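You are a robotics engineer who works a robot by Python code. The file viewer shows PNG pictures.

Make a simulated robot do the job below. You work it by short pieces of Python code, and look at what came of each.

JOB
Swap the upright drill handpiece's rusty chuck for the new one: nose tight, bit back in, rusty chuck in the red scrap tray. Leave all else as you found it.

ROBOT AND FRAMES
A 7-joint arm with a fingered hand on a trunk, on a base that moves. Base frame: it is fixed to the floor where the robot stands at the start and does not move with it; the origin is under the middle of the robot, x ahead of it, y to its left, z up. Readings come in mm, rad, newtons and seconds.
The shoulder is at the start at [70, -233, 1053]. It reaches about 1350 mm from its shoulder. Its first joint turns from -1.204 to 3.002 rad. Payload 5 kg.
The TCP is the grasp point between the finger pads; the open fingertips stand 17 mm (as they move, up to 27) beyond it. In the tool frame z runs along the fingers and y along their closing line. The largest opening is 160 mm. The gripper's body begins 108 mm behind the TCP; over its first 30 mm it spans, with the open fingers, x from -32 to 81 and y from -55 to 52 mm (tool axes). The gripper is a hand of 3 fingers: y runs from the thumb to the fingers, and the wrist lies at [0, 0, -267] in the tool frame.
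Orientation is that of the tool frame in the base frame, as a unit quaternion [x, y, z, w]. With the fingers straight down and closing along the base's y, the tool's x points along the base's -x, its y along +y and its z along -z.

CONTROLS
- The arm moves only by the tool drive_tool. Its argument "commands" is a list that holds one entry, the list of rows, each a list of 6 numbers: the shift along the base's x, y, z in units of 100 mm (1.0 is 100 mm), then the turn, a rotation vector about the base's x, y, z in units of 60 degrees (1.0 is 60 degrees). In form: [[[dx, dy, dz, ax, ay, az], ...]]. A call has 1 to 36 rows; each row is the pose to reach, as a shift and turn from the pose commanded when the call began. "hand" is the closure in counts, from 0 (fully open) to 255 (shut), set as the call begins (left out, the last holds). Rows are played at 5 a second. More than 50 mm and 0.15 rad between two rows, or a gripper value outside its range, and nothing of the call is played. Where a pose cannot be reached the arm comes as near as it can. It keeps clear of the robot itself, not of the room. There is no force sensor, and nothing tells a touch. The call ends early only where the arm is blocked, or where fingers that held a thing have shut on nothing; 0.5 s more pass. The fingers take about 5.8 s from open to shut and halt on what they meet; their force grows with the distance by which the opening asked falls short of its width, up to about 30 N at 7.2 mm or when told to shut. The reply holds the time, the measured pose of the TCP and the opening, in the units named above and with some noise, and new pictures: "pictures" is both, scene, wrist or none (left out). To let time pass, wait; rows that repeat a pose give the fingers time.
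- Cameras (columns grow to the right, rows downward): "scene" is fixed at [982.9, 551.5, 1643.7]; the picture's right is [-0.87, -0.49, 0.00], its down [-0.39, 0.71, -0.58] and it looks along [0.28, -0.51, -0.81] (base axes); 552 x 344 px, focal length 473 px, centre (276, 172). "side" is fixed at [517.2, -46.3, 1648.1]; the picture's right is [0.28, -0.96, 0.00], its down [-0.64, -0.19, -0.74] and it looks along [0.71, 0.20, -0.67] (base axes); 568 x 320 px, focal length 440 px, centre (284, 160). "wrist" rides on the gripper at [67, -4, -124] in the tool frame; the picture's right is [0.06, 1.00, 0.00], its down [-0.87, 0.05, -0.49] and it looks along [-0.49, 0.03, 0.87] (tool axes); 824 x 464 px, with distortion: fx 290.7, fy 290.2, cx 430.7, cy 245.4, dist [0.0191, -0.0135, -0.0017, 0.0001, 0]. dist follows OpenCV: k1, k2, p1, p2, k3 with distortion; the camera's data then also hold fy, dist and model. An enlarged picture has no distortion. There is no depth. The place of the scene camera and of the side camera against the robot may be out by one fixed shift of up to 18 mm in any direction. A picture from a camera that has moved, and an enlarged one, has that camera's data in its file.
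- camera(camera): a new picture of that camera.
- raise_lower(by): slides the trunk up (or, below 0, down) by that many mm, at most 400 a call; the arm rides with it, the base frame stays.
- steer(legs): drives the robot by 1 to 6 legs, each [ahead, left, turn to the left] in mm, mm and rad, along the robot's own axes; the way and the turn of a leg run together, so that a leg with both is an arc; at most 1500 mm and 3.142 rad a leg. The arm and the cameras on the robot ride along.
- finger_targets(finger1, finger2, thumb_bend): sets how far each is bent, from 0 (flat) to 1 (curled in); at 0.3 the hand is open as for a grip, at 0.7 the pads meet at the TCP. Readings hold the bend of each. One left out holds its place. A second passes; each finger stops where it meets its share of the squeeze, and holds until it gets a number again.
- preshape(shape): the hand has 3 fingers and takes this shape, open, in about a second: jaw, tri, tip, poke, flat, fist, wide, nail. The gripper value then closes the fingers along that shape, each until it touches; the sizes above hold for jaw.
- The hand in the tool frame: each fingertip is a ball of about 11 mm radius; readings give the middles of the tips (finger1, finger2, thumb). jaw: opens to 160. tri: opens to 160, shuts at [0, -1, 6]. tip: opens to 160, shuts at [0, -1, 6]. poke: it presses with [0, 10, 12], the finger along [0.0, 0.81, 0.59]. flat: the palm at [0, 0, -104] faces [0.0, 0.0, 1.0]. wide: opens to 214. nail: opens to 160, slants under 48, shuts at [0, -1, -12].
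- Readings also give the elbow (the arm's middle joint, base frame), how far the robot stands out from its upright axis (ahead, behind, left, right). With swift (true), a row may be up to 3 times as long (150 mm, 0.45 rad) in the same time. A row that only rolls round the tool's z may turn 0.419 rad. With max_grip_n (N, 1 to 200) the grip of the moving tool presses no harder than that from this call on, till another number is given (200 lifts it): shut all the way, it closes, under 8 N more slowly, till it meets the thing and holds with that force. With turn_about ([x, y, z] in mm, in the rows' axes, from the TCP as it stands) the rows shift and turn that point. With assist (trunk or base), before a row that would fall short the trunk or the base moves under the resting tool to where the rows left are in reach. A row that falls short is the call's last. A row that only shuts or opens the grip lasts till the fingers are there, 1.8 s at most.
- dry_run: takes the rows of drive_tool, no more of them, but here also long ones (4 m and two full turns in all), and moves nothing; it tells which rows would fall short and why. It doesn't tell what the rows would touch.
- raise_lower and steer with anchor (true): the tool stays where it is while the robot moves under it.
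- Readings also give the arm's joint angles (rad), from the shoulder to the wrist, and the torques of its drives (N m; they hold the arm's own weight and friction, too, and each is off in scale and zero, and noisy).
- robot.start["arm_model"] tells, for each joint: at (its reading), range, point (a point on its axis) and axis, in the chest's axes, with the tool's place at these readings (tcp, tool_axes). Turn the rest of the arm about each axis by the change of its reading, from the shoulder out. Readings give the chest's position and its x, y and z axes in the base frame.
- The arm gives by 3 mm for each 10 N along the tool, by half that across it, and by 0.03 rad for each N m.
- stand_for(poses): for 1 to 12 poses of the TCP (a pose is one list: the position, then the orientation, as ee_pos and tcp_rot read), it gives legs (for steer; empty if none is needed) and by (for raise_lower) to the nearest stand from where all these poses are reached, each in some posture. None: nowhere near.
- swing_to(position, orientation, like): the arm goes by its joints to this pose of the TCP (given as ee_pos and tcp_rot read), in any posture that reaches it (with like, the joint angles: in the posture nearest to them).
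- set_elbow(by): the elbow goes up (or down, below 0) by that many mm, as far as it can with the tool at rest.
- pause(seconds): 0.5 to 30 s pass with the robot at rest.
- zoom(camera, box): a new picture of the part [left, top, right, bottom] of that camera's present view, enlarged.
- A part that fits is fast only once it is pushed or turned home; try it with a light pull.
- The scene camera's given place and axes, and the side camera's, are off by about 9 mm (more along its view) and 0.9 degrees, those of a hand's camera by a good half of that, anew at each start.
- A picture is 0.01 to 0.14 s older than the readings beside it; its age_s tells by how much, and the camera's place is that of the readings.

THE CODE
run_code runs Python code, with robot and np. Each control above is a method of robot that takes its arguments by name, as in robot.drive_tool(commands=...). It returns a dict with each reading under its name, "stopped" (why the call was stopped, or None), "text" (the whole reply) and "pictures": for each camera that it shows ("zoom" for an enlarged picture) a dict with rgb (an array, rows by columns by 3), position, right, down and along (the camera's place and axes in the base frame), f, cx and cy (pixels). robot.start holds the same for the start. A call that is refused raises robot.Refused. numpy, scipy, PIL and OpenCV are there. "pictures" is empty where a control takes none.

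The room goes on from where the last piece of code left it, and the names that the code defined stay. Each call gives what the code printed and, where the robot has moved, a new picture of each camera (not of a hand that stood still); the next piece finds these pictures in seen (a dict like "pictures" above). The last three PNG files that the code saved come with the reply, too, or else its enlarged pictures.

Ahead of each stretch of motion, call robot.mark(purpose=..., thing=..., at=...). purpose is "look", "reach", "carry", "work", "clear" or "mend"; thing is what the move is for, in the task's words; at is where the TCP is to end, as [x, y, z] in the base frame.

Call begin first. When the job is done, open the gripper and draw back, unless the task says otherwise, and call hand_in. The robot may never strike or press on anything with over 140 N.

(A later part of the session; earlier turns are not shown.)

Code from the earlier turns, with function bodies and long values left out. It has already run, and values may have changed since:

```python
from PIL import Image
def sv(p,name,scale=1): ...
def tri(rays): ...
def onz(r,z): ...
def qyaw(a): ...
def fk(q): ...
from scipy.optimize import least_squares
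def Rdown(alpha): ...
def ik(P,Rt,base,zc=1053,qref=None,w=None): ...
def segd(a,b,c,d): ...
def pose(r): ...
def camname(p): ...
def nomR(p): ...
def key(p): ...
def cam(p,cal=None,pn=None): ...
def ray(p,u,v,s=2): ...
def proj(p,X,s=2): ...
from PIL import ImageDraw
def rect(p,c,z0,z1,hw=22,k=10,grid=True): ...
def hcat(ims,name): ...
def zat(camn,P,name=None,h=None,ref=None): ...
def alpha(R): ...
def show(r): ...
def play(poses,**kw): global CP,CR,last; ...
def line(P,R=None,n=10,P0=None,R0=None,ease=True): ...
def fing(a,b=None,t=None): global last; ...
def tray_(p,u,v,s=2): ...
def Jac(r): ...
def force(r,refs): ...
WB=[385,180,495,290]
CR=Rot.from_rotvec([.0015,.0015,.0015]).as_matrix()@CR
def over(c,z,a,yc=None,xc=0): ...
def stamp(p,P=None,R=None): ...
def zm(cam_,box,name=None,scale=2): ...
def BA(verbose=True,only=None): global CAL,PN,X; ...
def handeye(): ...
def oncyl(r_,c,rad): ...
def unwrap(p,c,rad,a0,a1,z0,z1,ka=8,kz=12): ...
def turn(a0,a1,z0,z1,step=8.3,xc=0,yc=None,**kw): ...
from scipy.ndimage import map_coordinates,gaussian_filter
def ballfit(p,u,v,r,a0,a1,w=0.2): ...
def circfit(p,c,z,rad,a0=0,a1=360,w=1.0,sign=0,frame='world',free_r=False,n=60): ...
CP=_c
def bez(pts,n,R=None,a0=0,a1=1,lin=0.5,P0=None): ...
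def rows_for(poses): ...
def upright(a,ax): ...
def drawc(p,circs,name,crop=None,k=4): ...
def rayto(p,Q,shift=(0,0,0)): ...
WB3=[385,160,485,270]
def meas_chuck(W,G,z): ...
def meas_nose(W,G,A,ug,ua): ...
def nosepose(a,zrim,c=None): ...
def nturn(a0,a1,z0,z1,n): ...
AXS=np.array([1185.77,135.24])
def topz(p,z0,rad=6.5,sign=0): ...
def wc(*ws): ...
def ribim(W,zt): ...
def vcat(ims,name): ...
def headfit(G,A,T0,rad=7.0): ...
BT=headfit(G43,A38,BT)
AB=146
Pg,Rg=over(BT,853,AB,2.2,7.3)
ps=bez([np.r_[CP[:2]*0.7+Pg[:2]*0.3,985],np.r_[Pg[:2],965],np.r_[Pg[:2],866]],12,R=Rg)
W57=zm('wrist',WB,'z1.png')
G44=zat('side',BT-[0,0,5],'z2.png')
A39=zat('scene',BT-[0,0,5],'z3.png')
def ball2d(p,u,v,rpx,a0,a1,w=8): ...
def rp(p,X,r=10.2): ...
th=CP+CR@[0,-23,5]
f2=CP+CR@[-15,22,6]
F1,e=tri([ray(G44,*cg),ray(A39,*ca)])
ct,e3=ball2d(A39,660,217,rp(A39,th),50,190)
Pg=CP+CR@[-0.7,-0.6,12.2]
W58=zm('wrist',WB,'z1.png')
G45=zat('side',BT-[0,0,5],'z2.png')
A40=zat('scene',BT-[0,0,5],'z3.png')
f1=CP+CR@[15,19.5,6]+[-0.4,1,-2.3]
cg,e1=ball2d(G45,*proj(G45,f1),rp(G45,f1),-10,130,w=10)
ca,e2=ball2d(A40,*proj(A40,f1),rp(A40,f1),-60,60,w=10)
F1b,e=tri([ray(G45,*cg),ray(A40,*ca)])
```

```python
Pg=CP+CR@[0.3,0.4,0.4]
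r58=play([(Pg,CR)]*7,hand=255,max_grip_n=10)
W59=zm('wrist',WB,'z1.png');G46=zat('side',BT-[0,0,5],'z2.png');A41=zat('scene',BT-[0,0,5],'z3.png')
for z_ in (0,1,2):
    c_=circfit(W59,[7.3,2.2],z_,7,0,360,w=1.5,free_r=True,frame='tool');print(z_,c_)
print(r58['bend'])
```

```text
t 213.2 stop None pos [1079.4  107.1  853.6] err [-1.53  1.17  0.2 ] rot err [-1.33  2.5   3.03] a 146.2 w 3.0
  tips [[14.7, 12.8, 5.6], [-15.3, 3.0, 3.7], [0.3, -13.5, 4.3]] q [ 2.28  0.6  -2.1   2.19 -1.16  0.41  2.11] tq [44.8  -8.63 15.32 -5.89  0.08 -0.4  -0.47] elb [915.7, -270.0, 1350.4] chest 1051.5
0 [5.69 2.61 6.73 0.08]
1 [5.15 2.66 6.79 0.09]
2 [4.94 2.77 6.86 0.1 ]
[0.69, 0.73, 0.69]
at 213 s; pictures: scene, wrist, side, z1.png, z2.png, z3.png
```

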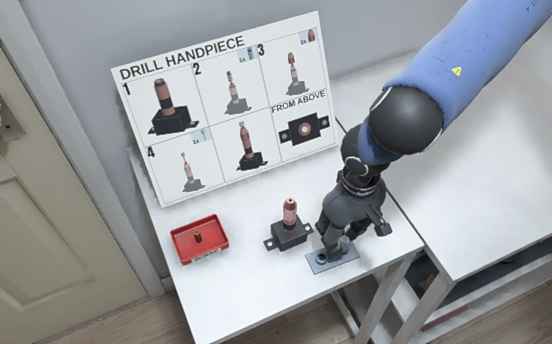

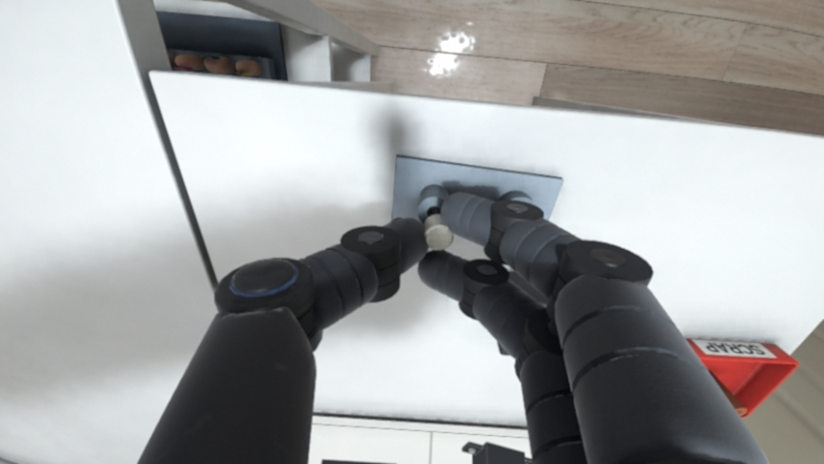

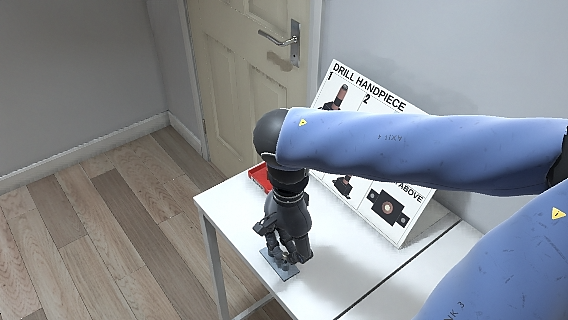

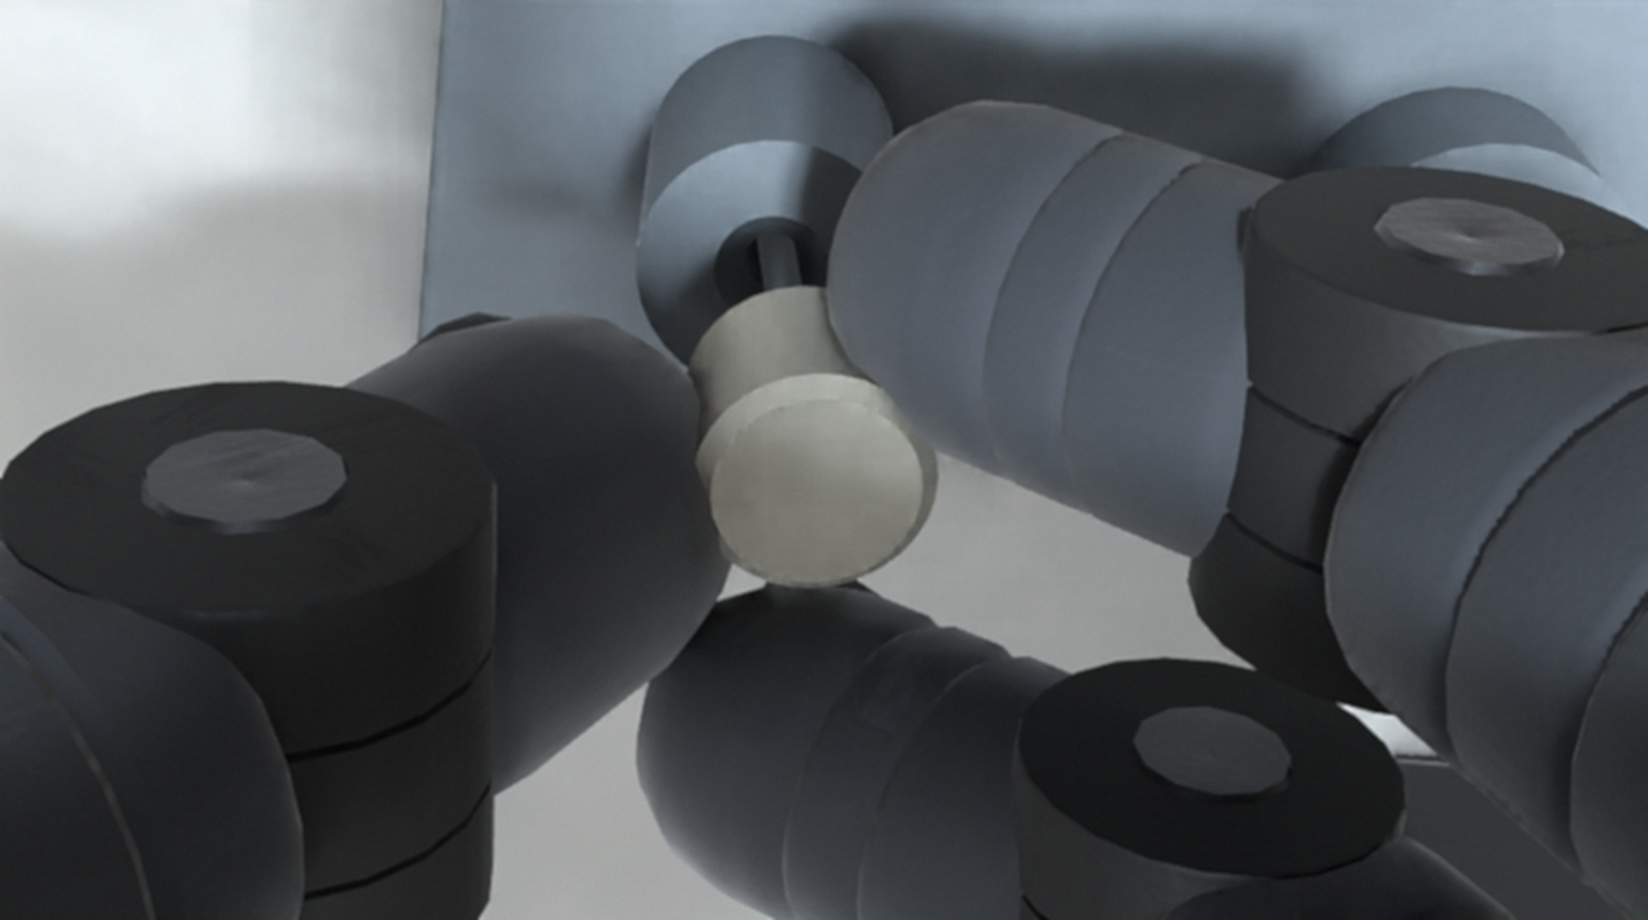

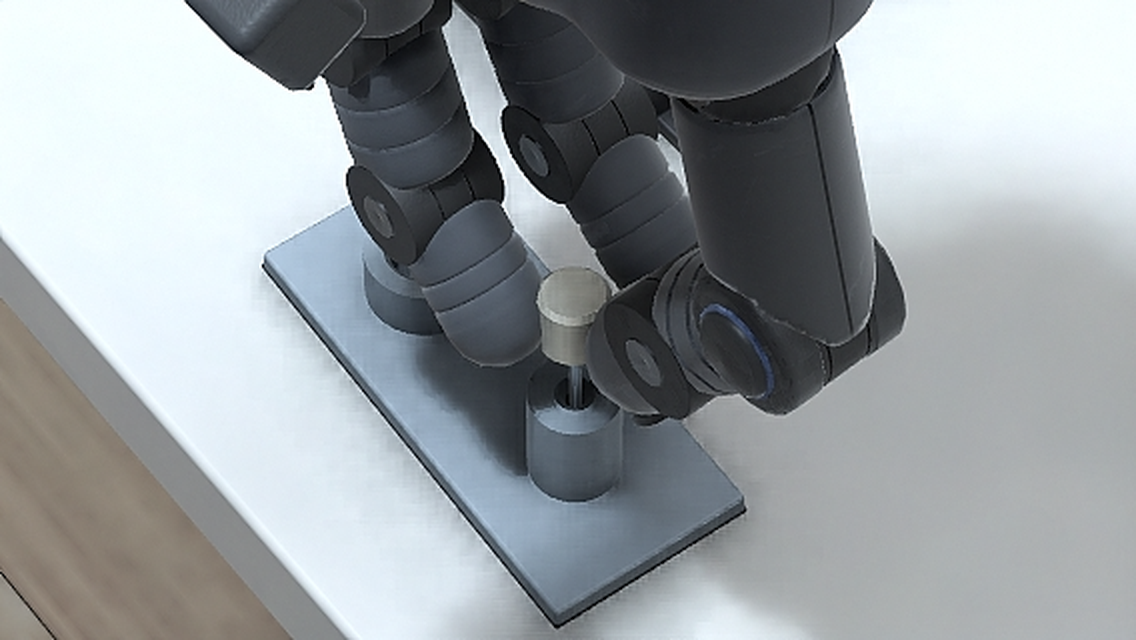

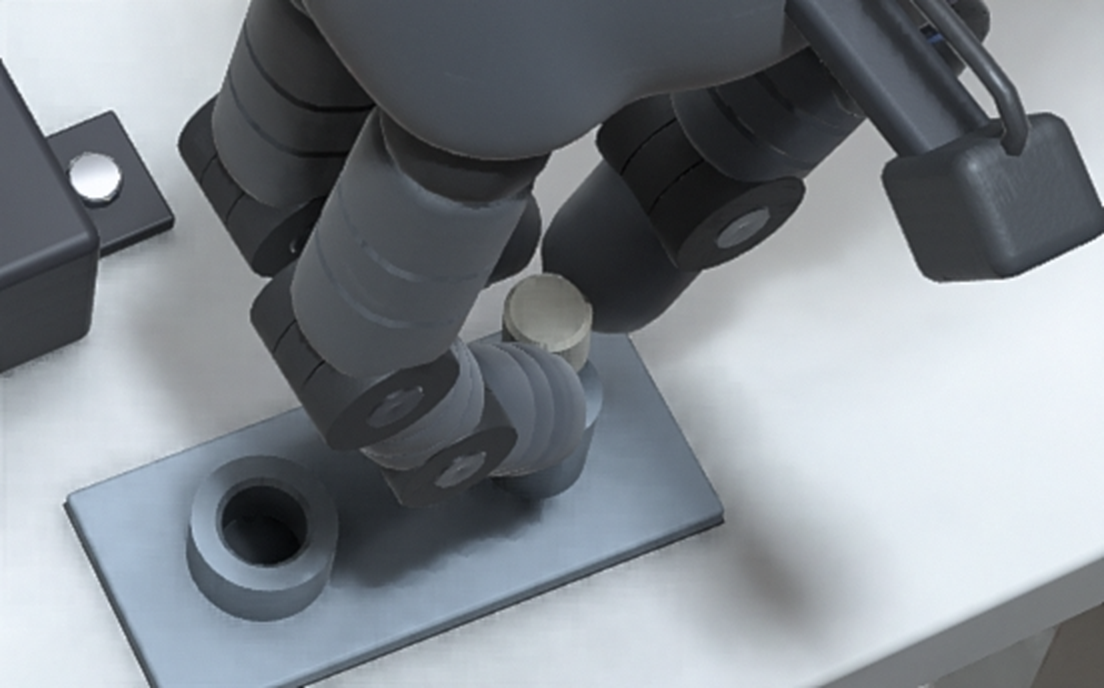

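```python
h0=onz(tray_(W59,770,268),27.5);print(h0)
print(circfit(W59,h0,27.5,9.0,-100,40,w=1.0,free_r=True,frame='tool'),circfit(W59,h0,27.5,3.6,-100,40,w=0.8,free_r=True,frame='tool'))
h1=onz(tray_(W58,778,255),28);print(circfit(W58,h1,28,9.0,-100,100,w=1.0,free_r=True,frame='tool'),circfit(W58,h1,28,3.6,-100,60,w=0.8,free_r=True,frame='tool'))
print('head bottom',circfit(W59,[6,2],12.5,7,-60,20,w=1.0,frame='tool'),circfit(W58,[7.5,2],13,7,-70,70,w=1.0,frame='tool'))
W59b=zm('wrist',[410,195,465,255],'z1.png')
print(circfit(W59b,[5.2,2.6],1.5,7,0,360,w=0.6,frame='tool'),circfit(W59,[5.2,2.6],1.5,7,0,360,w=0.6,frame='tool'))
```

```text
[ 6.92 -0.09 27.5 ]
[6.71 0.06 8.98 0.02] [6.66 0.11 3.86 0.01]
[7.49 0.5  9.04 0.01] [7.44 0.52 3.88 0.02]
head bottom [5.18 1.96 7.   0.02] [7.49 2.33 7.   0.03]
[4.73 2.62 7.   0.13] [4.71 2.64 7.   0.12]
at 213 s; pictures: z1.png
```

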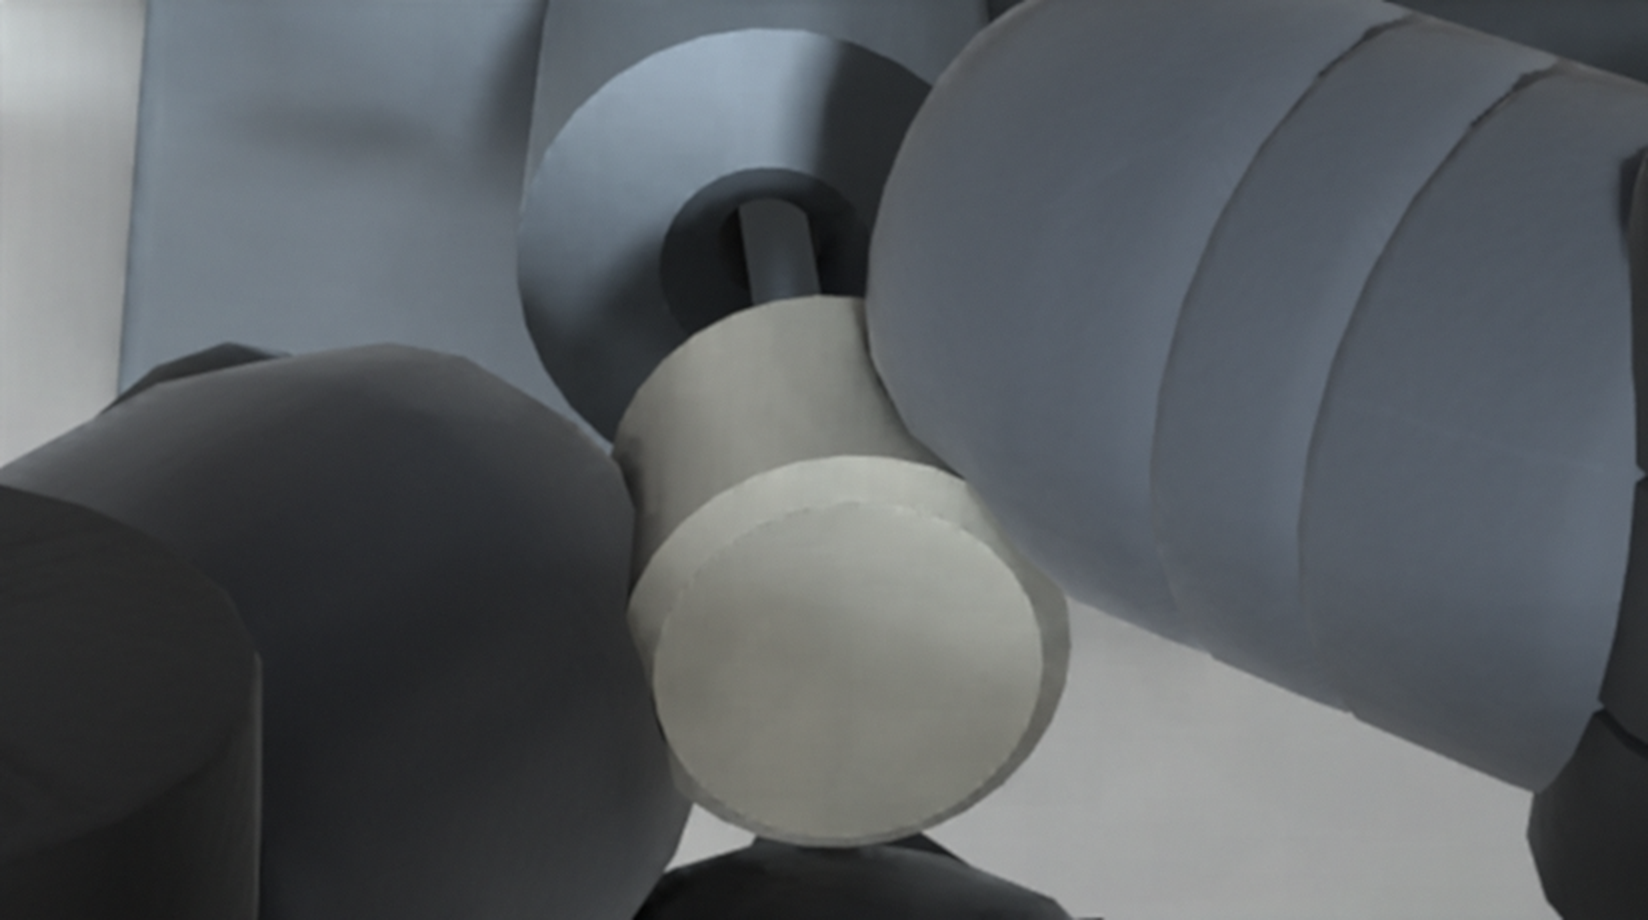

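```python
robot.mark(purpose='carry',thing='bit',at=[float(x) for x in over(AXS,958,AB,2.2,5.2)[0]])
P0_=CP+CR@[0.4,-0.3,0]
r59=play([(P0_+[0,0,d_],CR) for d_ in (1.5,5,11,18,25,31,35)])
W60=zm('wrist',WB,'z1.png');G47=zat('side',BT+[0,0,5],'z2.png');A42=zat('scene',BT+[0,0,5],'z3.png')
for z_ in (0,1,2):
    c_=circfit(W60,[5,2.5],z_,7,0,360,w=1.5,free_r=True,frame='tool');print(z_,c_)
print(r59['bend'])
```

```text
t 215.1 stop None pos [1080.7  105.1  887.4] err [ 0.27 -0.81 -1.  ] rot err [-1.91  0.58  3.03] a 146.2 w 0.8
  tips [[15.0, 13.1, 7.1], [-15.3, 3.0, 3.7], [0.2, -13.0, 5.0]] q [ 2.33  0.6  -2.09  2.17 -1.19  0.47  2.09] tq [44.41 -8.78 15.65 -6.28 -0.11 -0.09 -0.45] elb [900.1, -270.1, 1368.3] chest 1051.1
0 [5.87 2.92 6.69 0.08]
1 [5.33 2.97 6.75 0.07]
2 [4.8  3.02 6.81 0.08]
[0.68, 0.73, 0.69]
at 215 s; pictures: scene, wrist, side, z1.png, z2.png, z3.png
```

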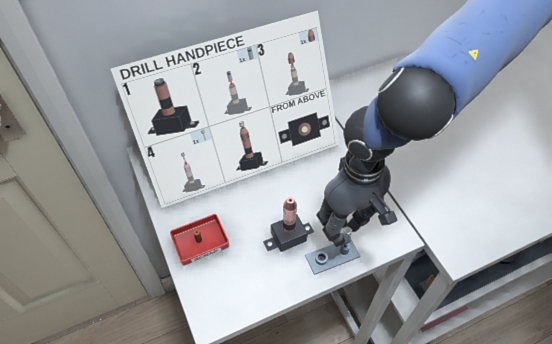

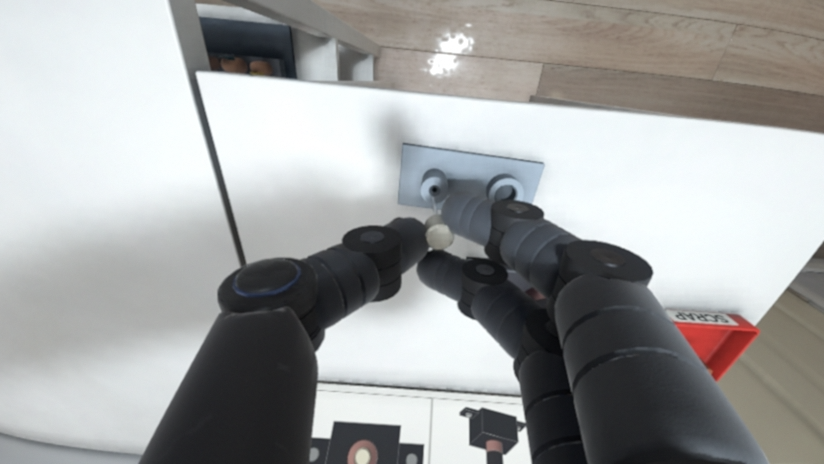

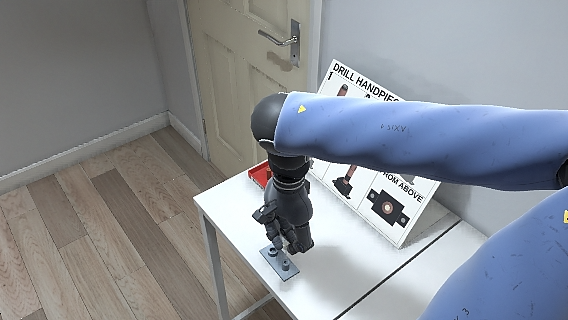

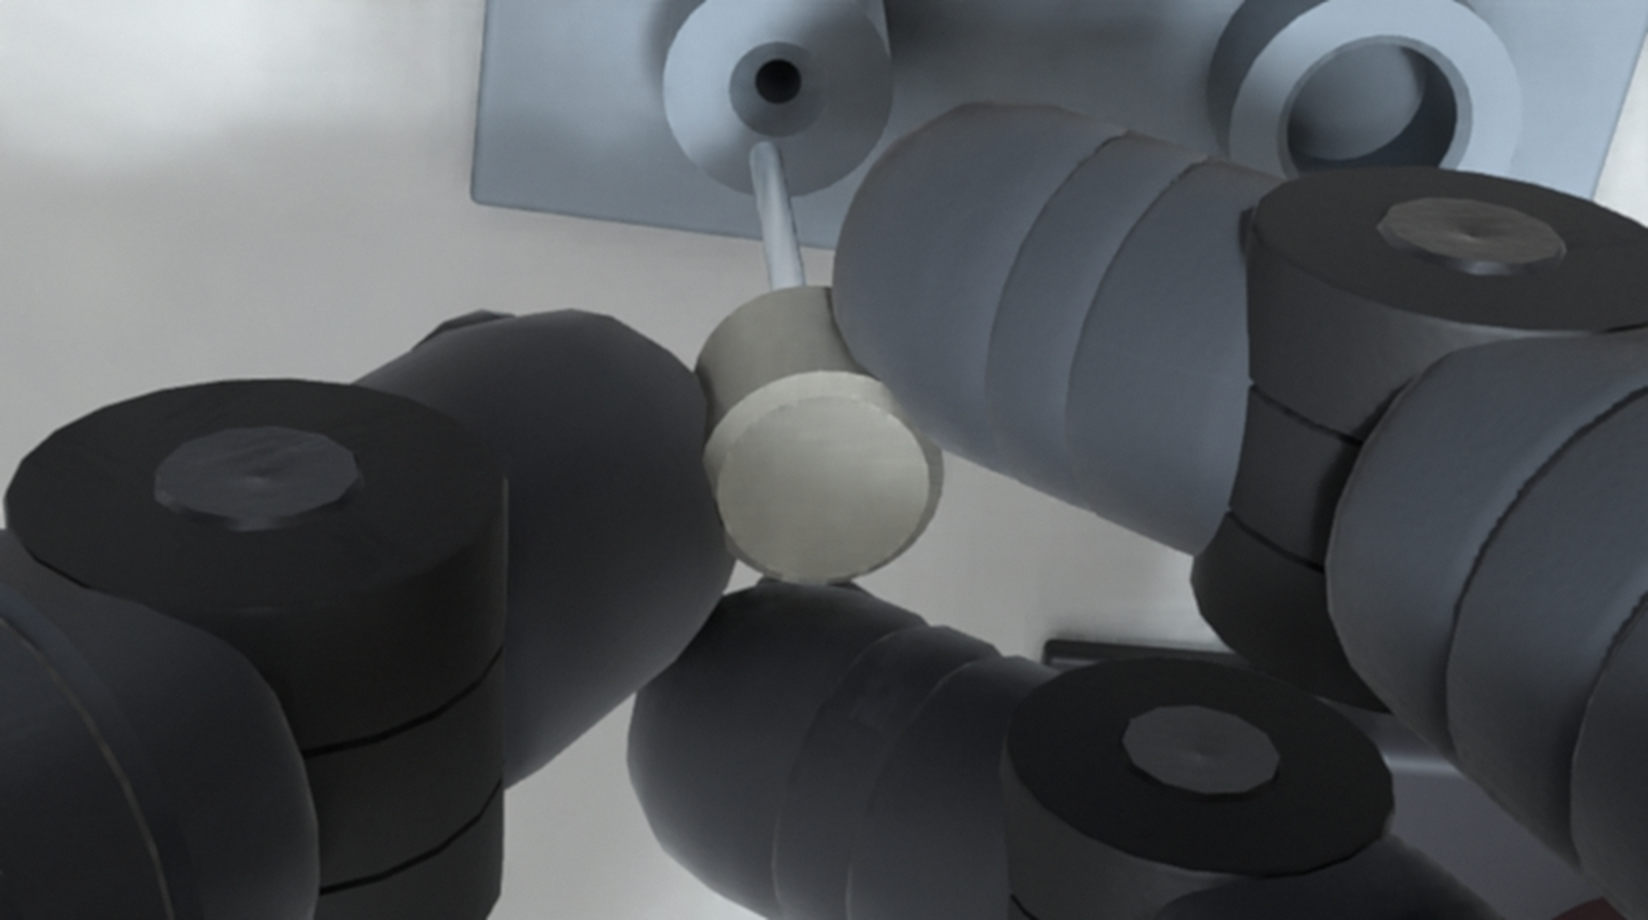

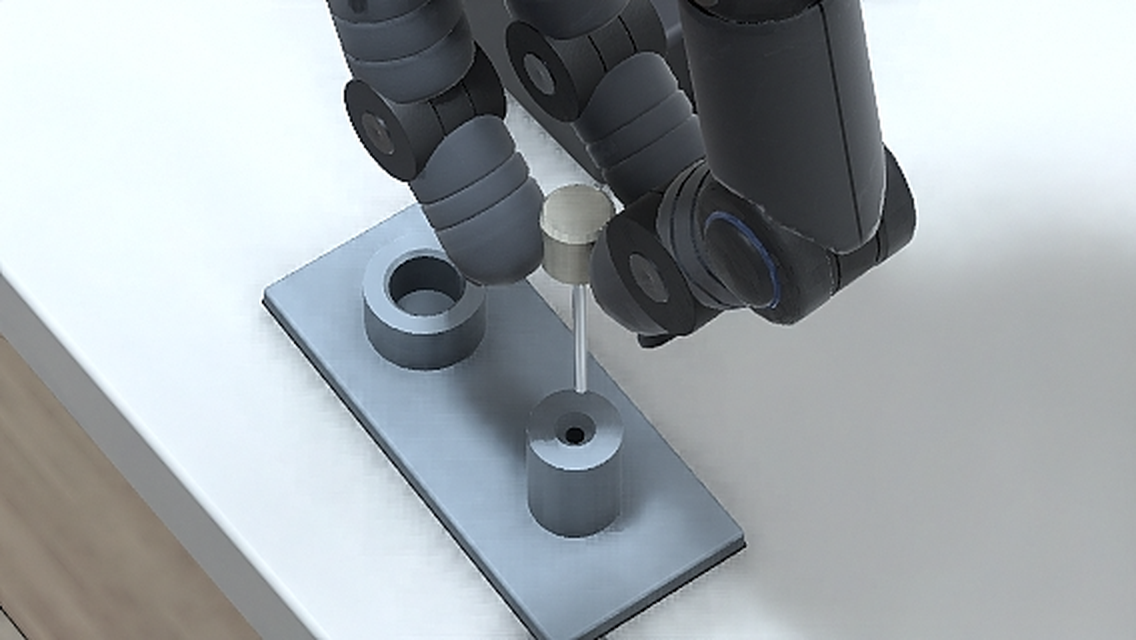

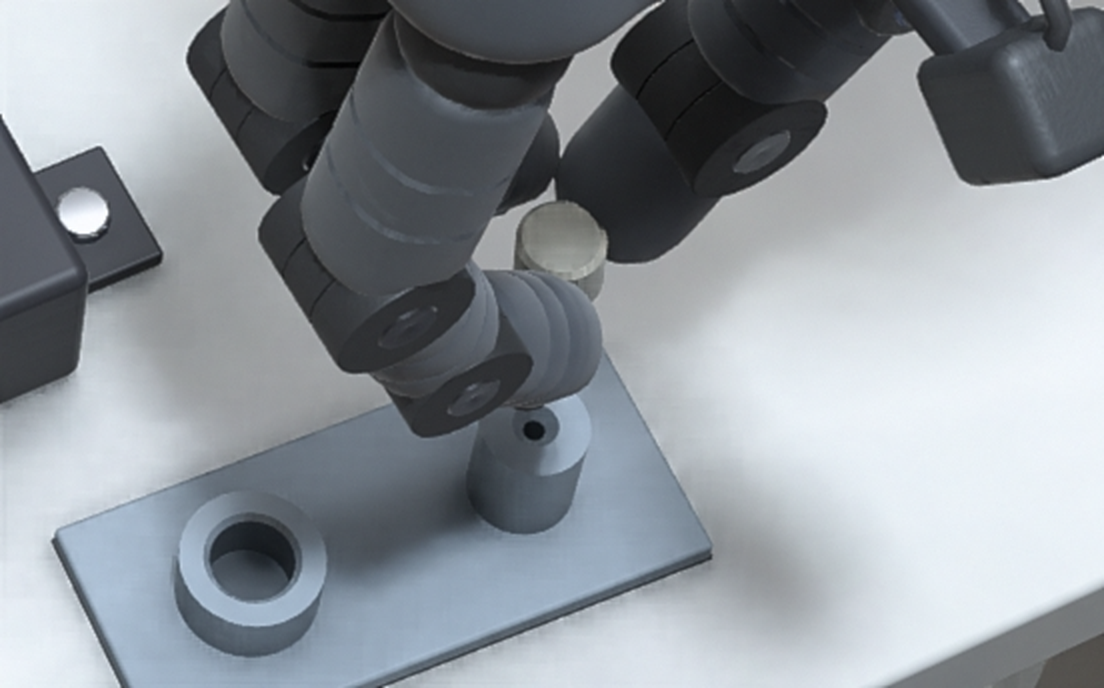

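```python
def wshift(W,X,u,v):
    o,d=ray(W,u,v);e=X-o;return e-(e@d)*d
PT_,e=tri([ray(G47,575,429),ray(A42,535,426)]);print('post',PT_,e)
Tt,e=tri([ray(G47,577.5,210),ray(A42,562,237)]);print('top',Tt,e,CR.T@(Tt-CP))
s1=wshift(W60,PT_,778,89);s2=wshift(W60,Tt,822,488);print(s1,s2)
o,d=ray(W60,766,155)
Tb,e=tri([ray(G47,581,387),(o+s1,d)]);print('tip',Tb,e,CR.T@(Tb-CP),np.linalg.norm(Tb-Tt))
print('axis',CR.T@(Tb-Tt)/np.linalg.norm(Tb-Tt))
for z0 in (0,1,2):
    a_=onz(tray_(W60,822,488),z0);b_=onz(tray_(W60,766,155),z0+49.9);print(a_,b_,(b_-a_)/50)
def crop(p,box,k=4): 
    im=Image.fromarray(np.asarray(p['rgb']).astype(np.uint8));return im.resize((im.width*2*k,im.height*2*k),Image.LANCZOS).crop([int(x*k) for x in box])
hcat([crop(G47,[510,170,650,480],3),crop(A42,[470,170,640,480],3)],'z1.png')
```

```text
post [1074.74  109.97  825.36] [0. 0.]
top [1078.13  110.84  887.67] [0.04 0.04] [4.67 2.8  0.73]
[-0.07 -0.34  0.04] [ 0.09 -0.29  0.11]
tip [1074.66  108.93  839.13] [0.08 0.08] [ 6.47 -0.72 49.27] 48.694806437906465
axis [ 0.04 -0.07  1.  ]
[5.35 2.94 0.  ] [ 6.48 -0.37 49.9 ] [ 0.02 -0.07  1.  ]
[4.82 3.   1.  ] [ 6.11 -0.35 50.9 ] [ 0.03 -0.07  1.  ]
[4.29 3.05 2.  ] [ 5.74 -0.33 51.9 ] [ 0.03 -0.07  1.  ]
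at 215 s; pictures: z1.png
```

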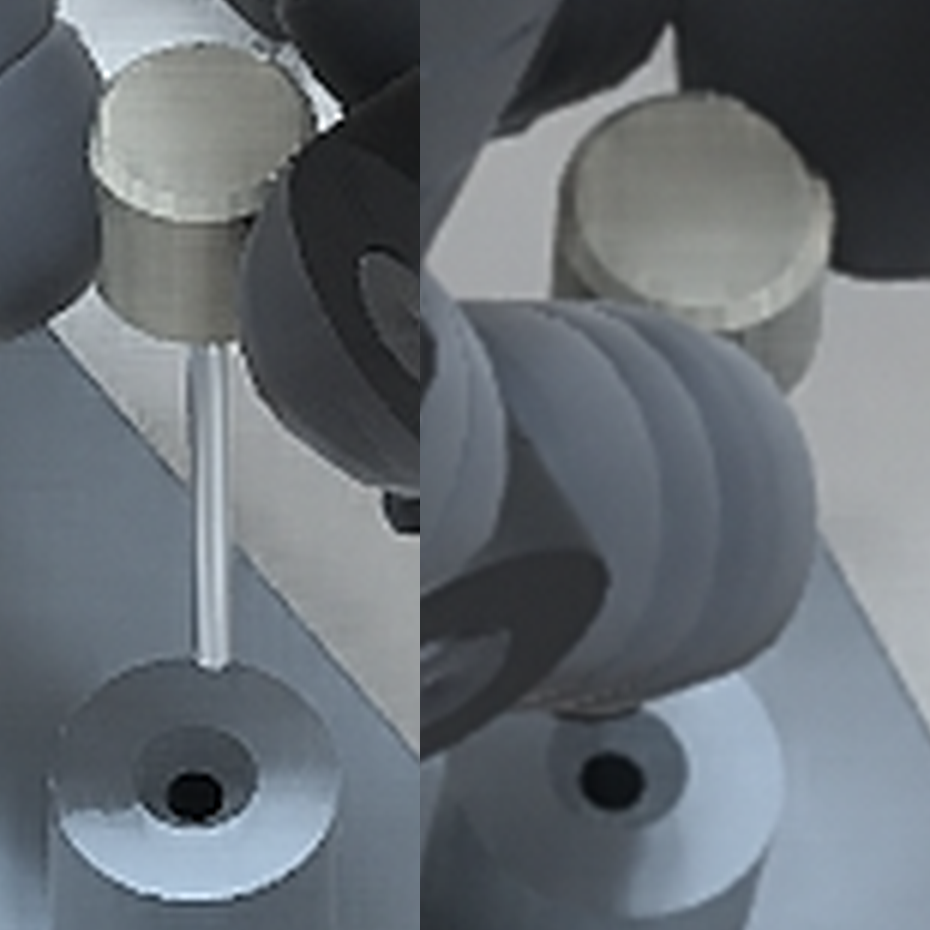

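```python
bax=np.array([0.035,-0.069,1]);bax/=np.linalg.norm(bax);btip=np.array([6.4,-0.4,50.0])
def bitpose(ztip,c=None,a=140):
    R=upright(a,bax);c=AXS if c is None else c
    return np.r_[c[:2],ztip]-R@btip,R
P,R=bitpose(944.5)
ps=bez([np.r_[CP[:2],1010],np.r_[P[:2],1045],P+[0,0,2]],15,R=R)+[(P+[0,0,0.7],R),(P,R)]
print(np.array([p_[0]+p_[1]@btip for p_ in ps]))
r60=play(ps)
NTOP=np.r_[AXS,939.35]
W61=zm('wrist',WB3,'z1.png');G48=zat('side',NTOP+[0,0,20],'z2.png');A43=zat('scene',NTOP+[0,0,20],'z3.png')
```

```text
[[1075.11  109.26  843.  ]
 [1075.98  109.52  855.49]
 [1078.71  110.22  873.5 ]
 [1084.47  111.6   894.36]
 [1093.88  113.82  915.51]
 [1106.78  116.81  934.68]
 [1122.16  120.37  950.16]
 [1138.45  124.13  960.88]
 [1153.84  127.68  966.47]
 [1166.75  130.66  967.26]
 [1176.17  132.86  964.25]
 [1181.93  134.23  958.88]
 [1184.67  134.9   952.96]
 [1185.56  135.15  948.31]
 [1185.77  135.24  946.5 ]
 [1185.77  135.24  945.2 ]
 [1185.77  135.24  944.5 ]]
t 218.7 stop None pos [1185.9  129.4  996.1] err [-1.47 -0.52  1.5 ] rot err [ 0.51 -2.06  3.31] a 140.1 w 2.1
  tips [[14.8, 12.4, 6.1], [-15.3, 3.0, 3.7], [0.2, -13.0, 5.0]] q [ 2.39  0.52 -2.08  1.89 -1.24  0.58  2.01] tq [47.07 -6.61 15.87 -8.48  0.22 -0.53 -0.8 ] elb [895.9, -225.7, 1408.8] chest 1051.2
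at 219 s; pictures: scene, wrist, side, z1.png, z2.png, z3.png
```

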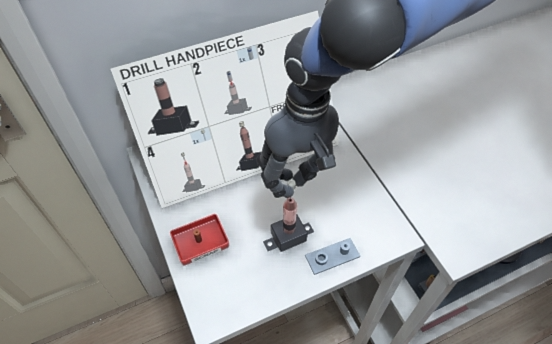

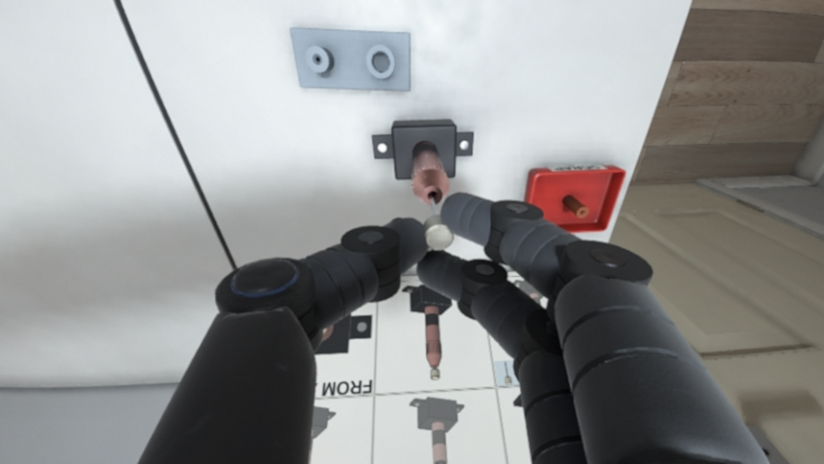

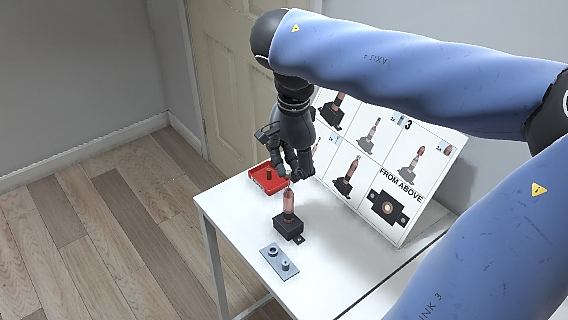

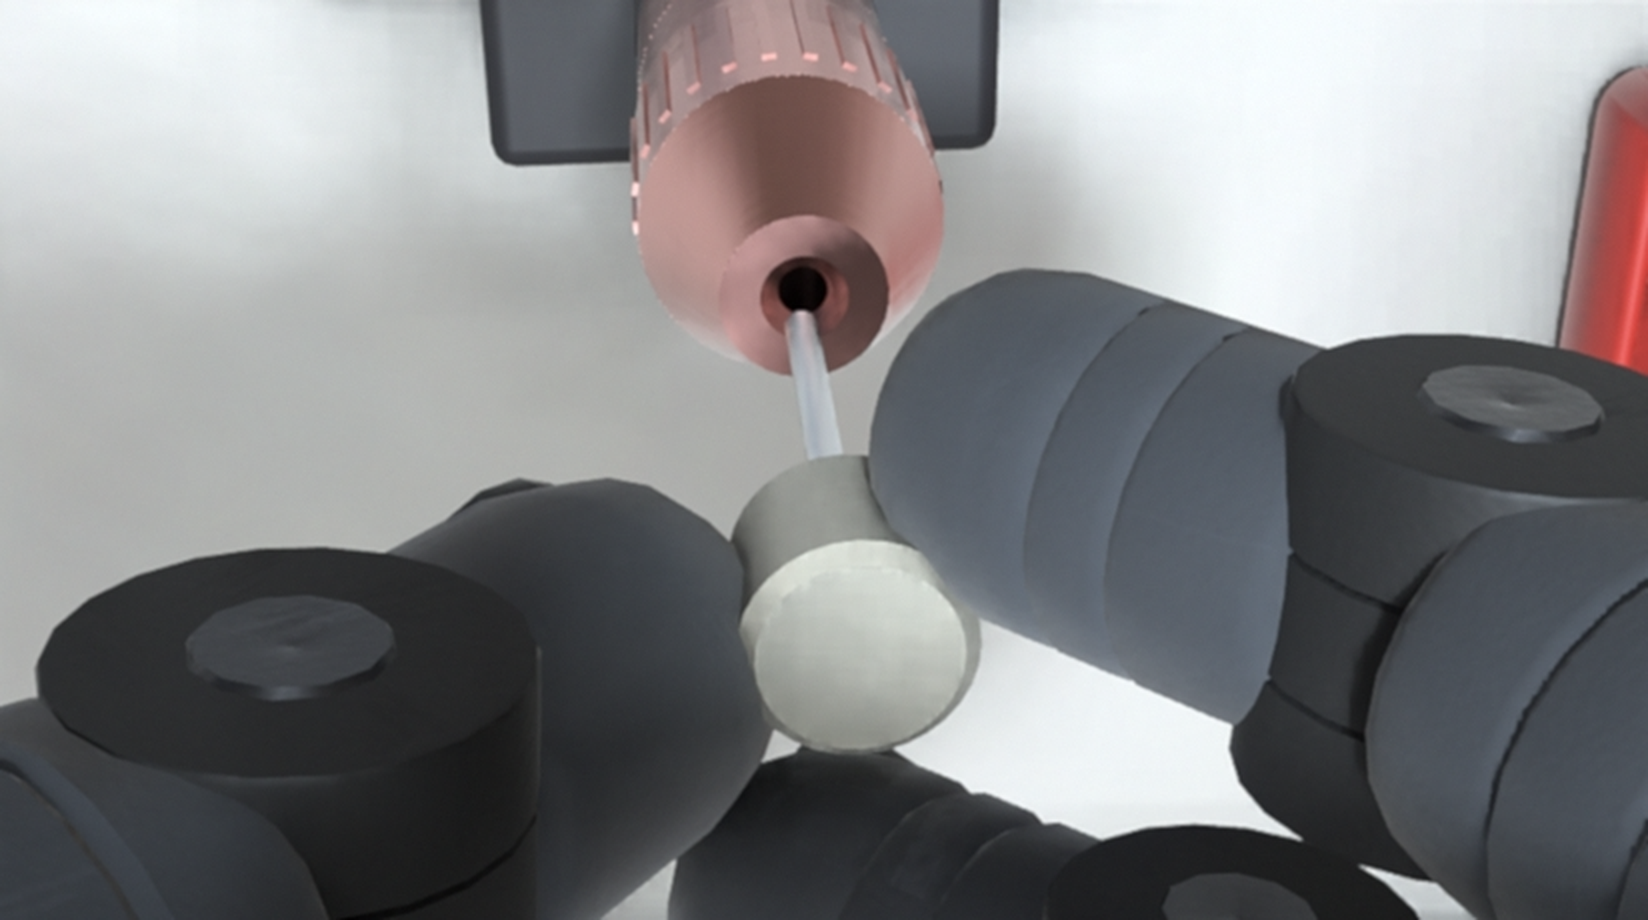

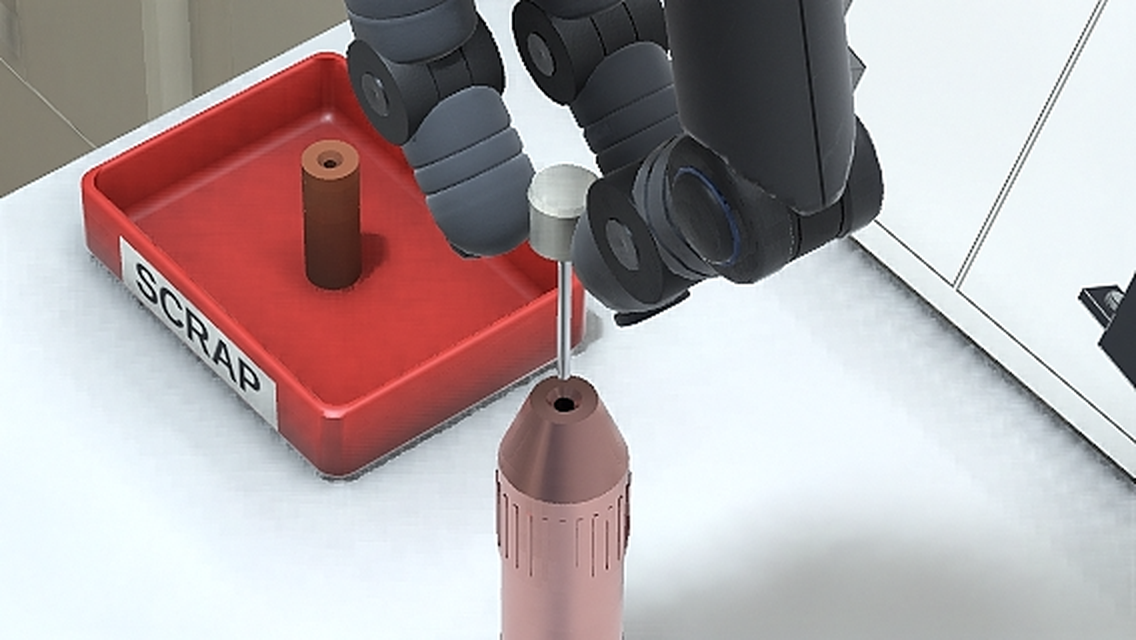

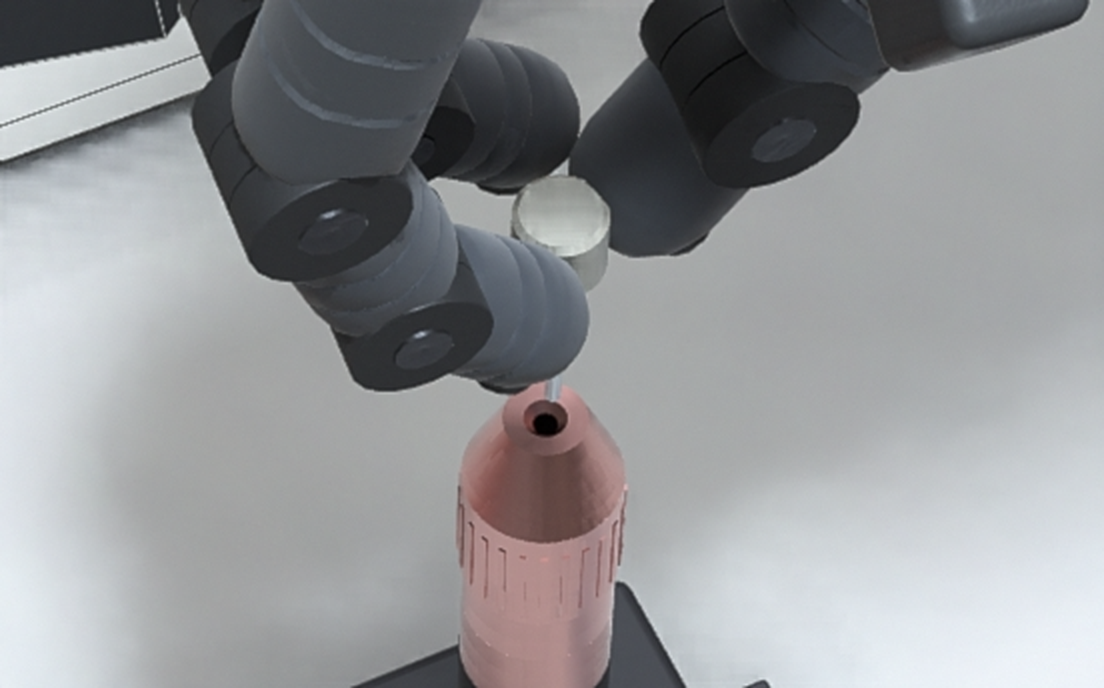

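```python
print(proj(G48,NTOP),proj(A43,NTOP))
cw=circfit(W61,onz(ray(W61,804,296),939.35),939.35,3.3,0,360,w=0.5);print(cw)
s1=NTOP-np.r_[cw[:2],939.35]
o,d=ray(W61,801,324)
Tb,e=tri([ray(G48,564,376),ray(A43,552.5,396),(o+s1,d)]);print('tip',Tb-NTOP,e)
Tt,e=tri([ray(G48,565,188),ray(A43,561,214)]);print('top',Tt-NTOP,e)
def dots(p,pts,box,k=4):
    im=crop(p,box,k);dr=ImageDraw.Draw(im)
    for X_ in pts:
        u,v=(proj(p,X_)-box[:2])*k;dr.ellipse([u-2,v-2,u+2,v+2],fill=(0,255,0))
    return im
axp=[np.r_[AXS,z_] for z_ in np.arange(939.35,1000,5)]
ring=lambda c,r_:[c+[r_*np.cos(a_),r_*np.sin(a_),0] for a_ in np.radians(np.arange(0,360,20))]
hcat([dots(G48,axp+ring(Tt,6)+ring(Tb,1.17),[500,150,630,430]),dots(A43,axp+ring(Tt,6)+ring(Tb,1.17),[490,165,630,445])],'z1.png')
```

```text
[563.7  399.39] [545.31 417.95]
[1185.93  135.24    3.3     0.04]
tip [-0.96 -0.09  7.05] [0.24 0.16 0.11]
top [-0.85  0.28 55.72] [0.28 0.28]
at 219 s; pictures: z1.png
```

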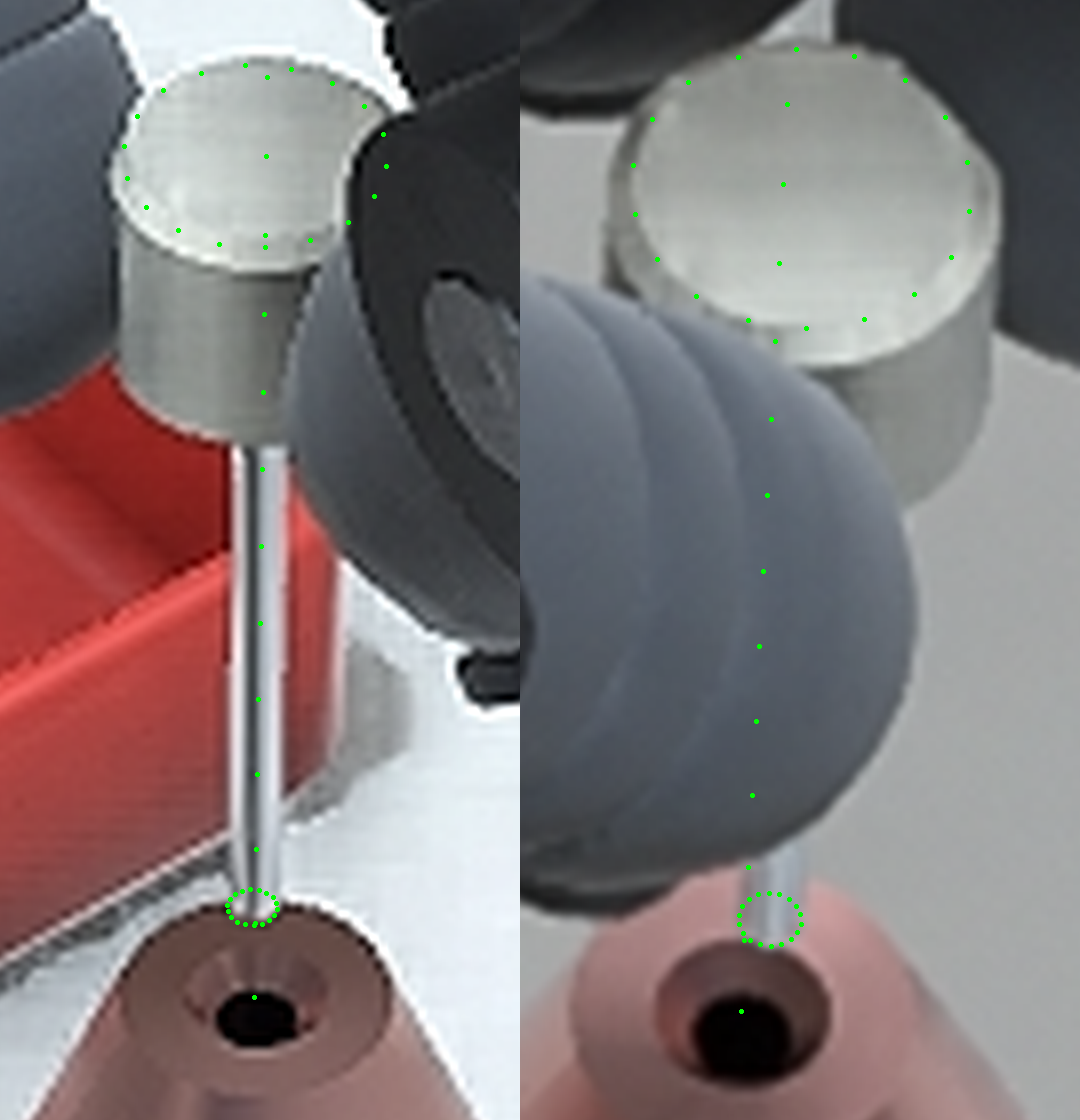

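```python
Pc=CP+[0.85,0.0,0]
r61=play([(Pc+[0,0,-d_],CR) for d_ in (1,3,5.5,8,10.5,13,15,16)])
W62=zm('wrist',WB3,'z1.png');G49=zat('side',NTOP+[0,0,20]);A44=zat('scene',NTOP+[0,0,20])
def bittop(G,A,z0):
    T0=np.r_[AXS,z0-1]
    for it in range(2):
        z=T0[2];cg=circfit(G,T0,z,7,-10,200,w=1.2);ca=circfit(A,T0,z,7,100,420,w=1.2)
        T0,e=tri([rayto(A,np.r_[ca[:2],z]),rayto(G,np.r_[cg[:2],z])])
    print('ring',T0-NTOP,T0[2],e,cg[3],ca[3]);return T0
ring=lambda c,r_:[c+[r_*np.cos(a_),r_*np.sin(a_),0] for a_ in np.radians(np.arange(0,360,20))]
bittop(G48,A43,995.1);Tt=bittop(G49,A44,979)
hcat([dots(G49,axp+ring(Tt,7),[480,190,650,450]),dots(A44,axp+ring(Tt,7),[470,205,650,465])],'z2.png')
print(force(r61,[r60]))
```

```text
t 220.8 stop None pos [1187.5  129.7  979.5] err [-0.72 -0.22  0.9 ] rot err [ 0.51 -2.06  3.31] a 140.1 w 1.6
  tips [[14.7, 11.6, 6.3], [-15.3, 3.0, 3.7], [-0.6, -13.9, 4.7]] q [ 2.37  0.52 -2.09  1.9  -1.22  0.56  2.02] tq [47.52 -5.81 15.53 -8.43  0.05 -0.48 -0.37] elb [902.2, -229.6, 1405.4] chest 1051.8
ring [-0.79  0.14 54.98] 994.331550332797 [0.23 0.23] 0.09956330115838785 0.0639287539606479
ring [ 0.36 -1.18 38.02] 977.3740014310483 [0.14 0.14] 0.10273321896340137 0.19234554298237194
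[-0.32 -0.54  0.3 ]
at 221 s; pictures: scene, wrist, side, z1.png, z2.png
```

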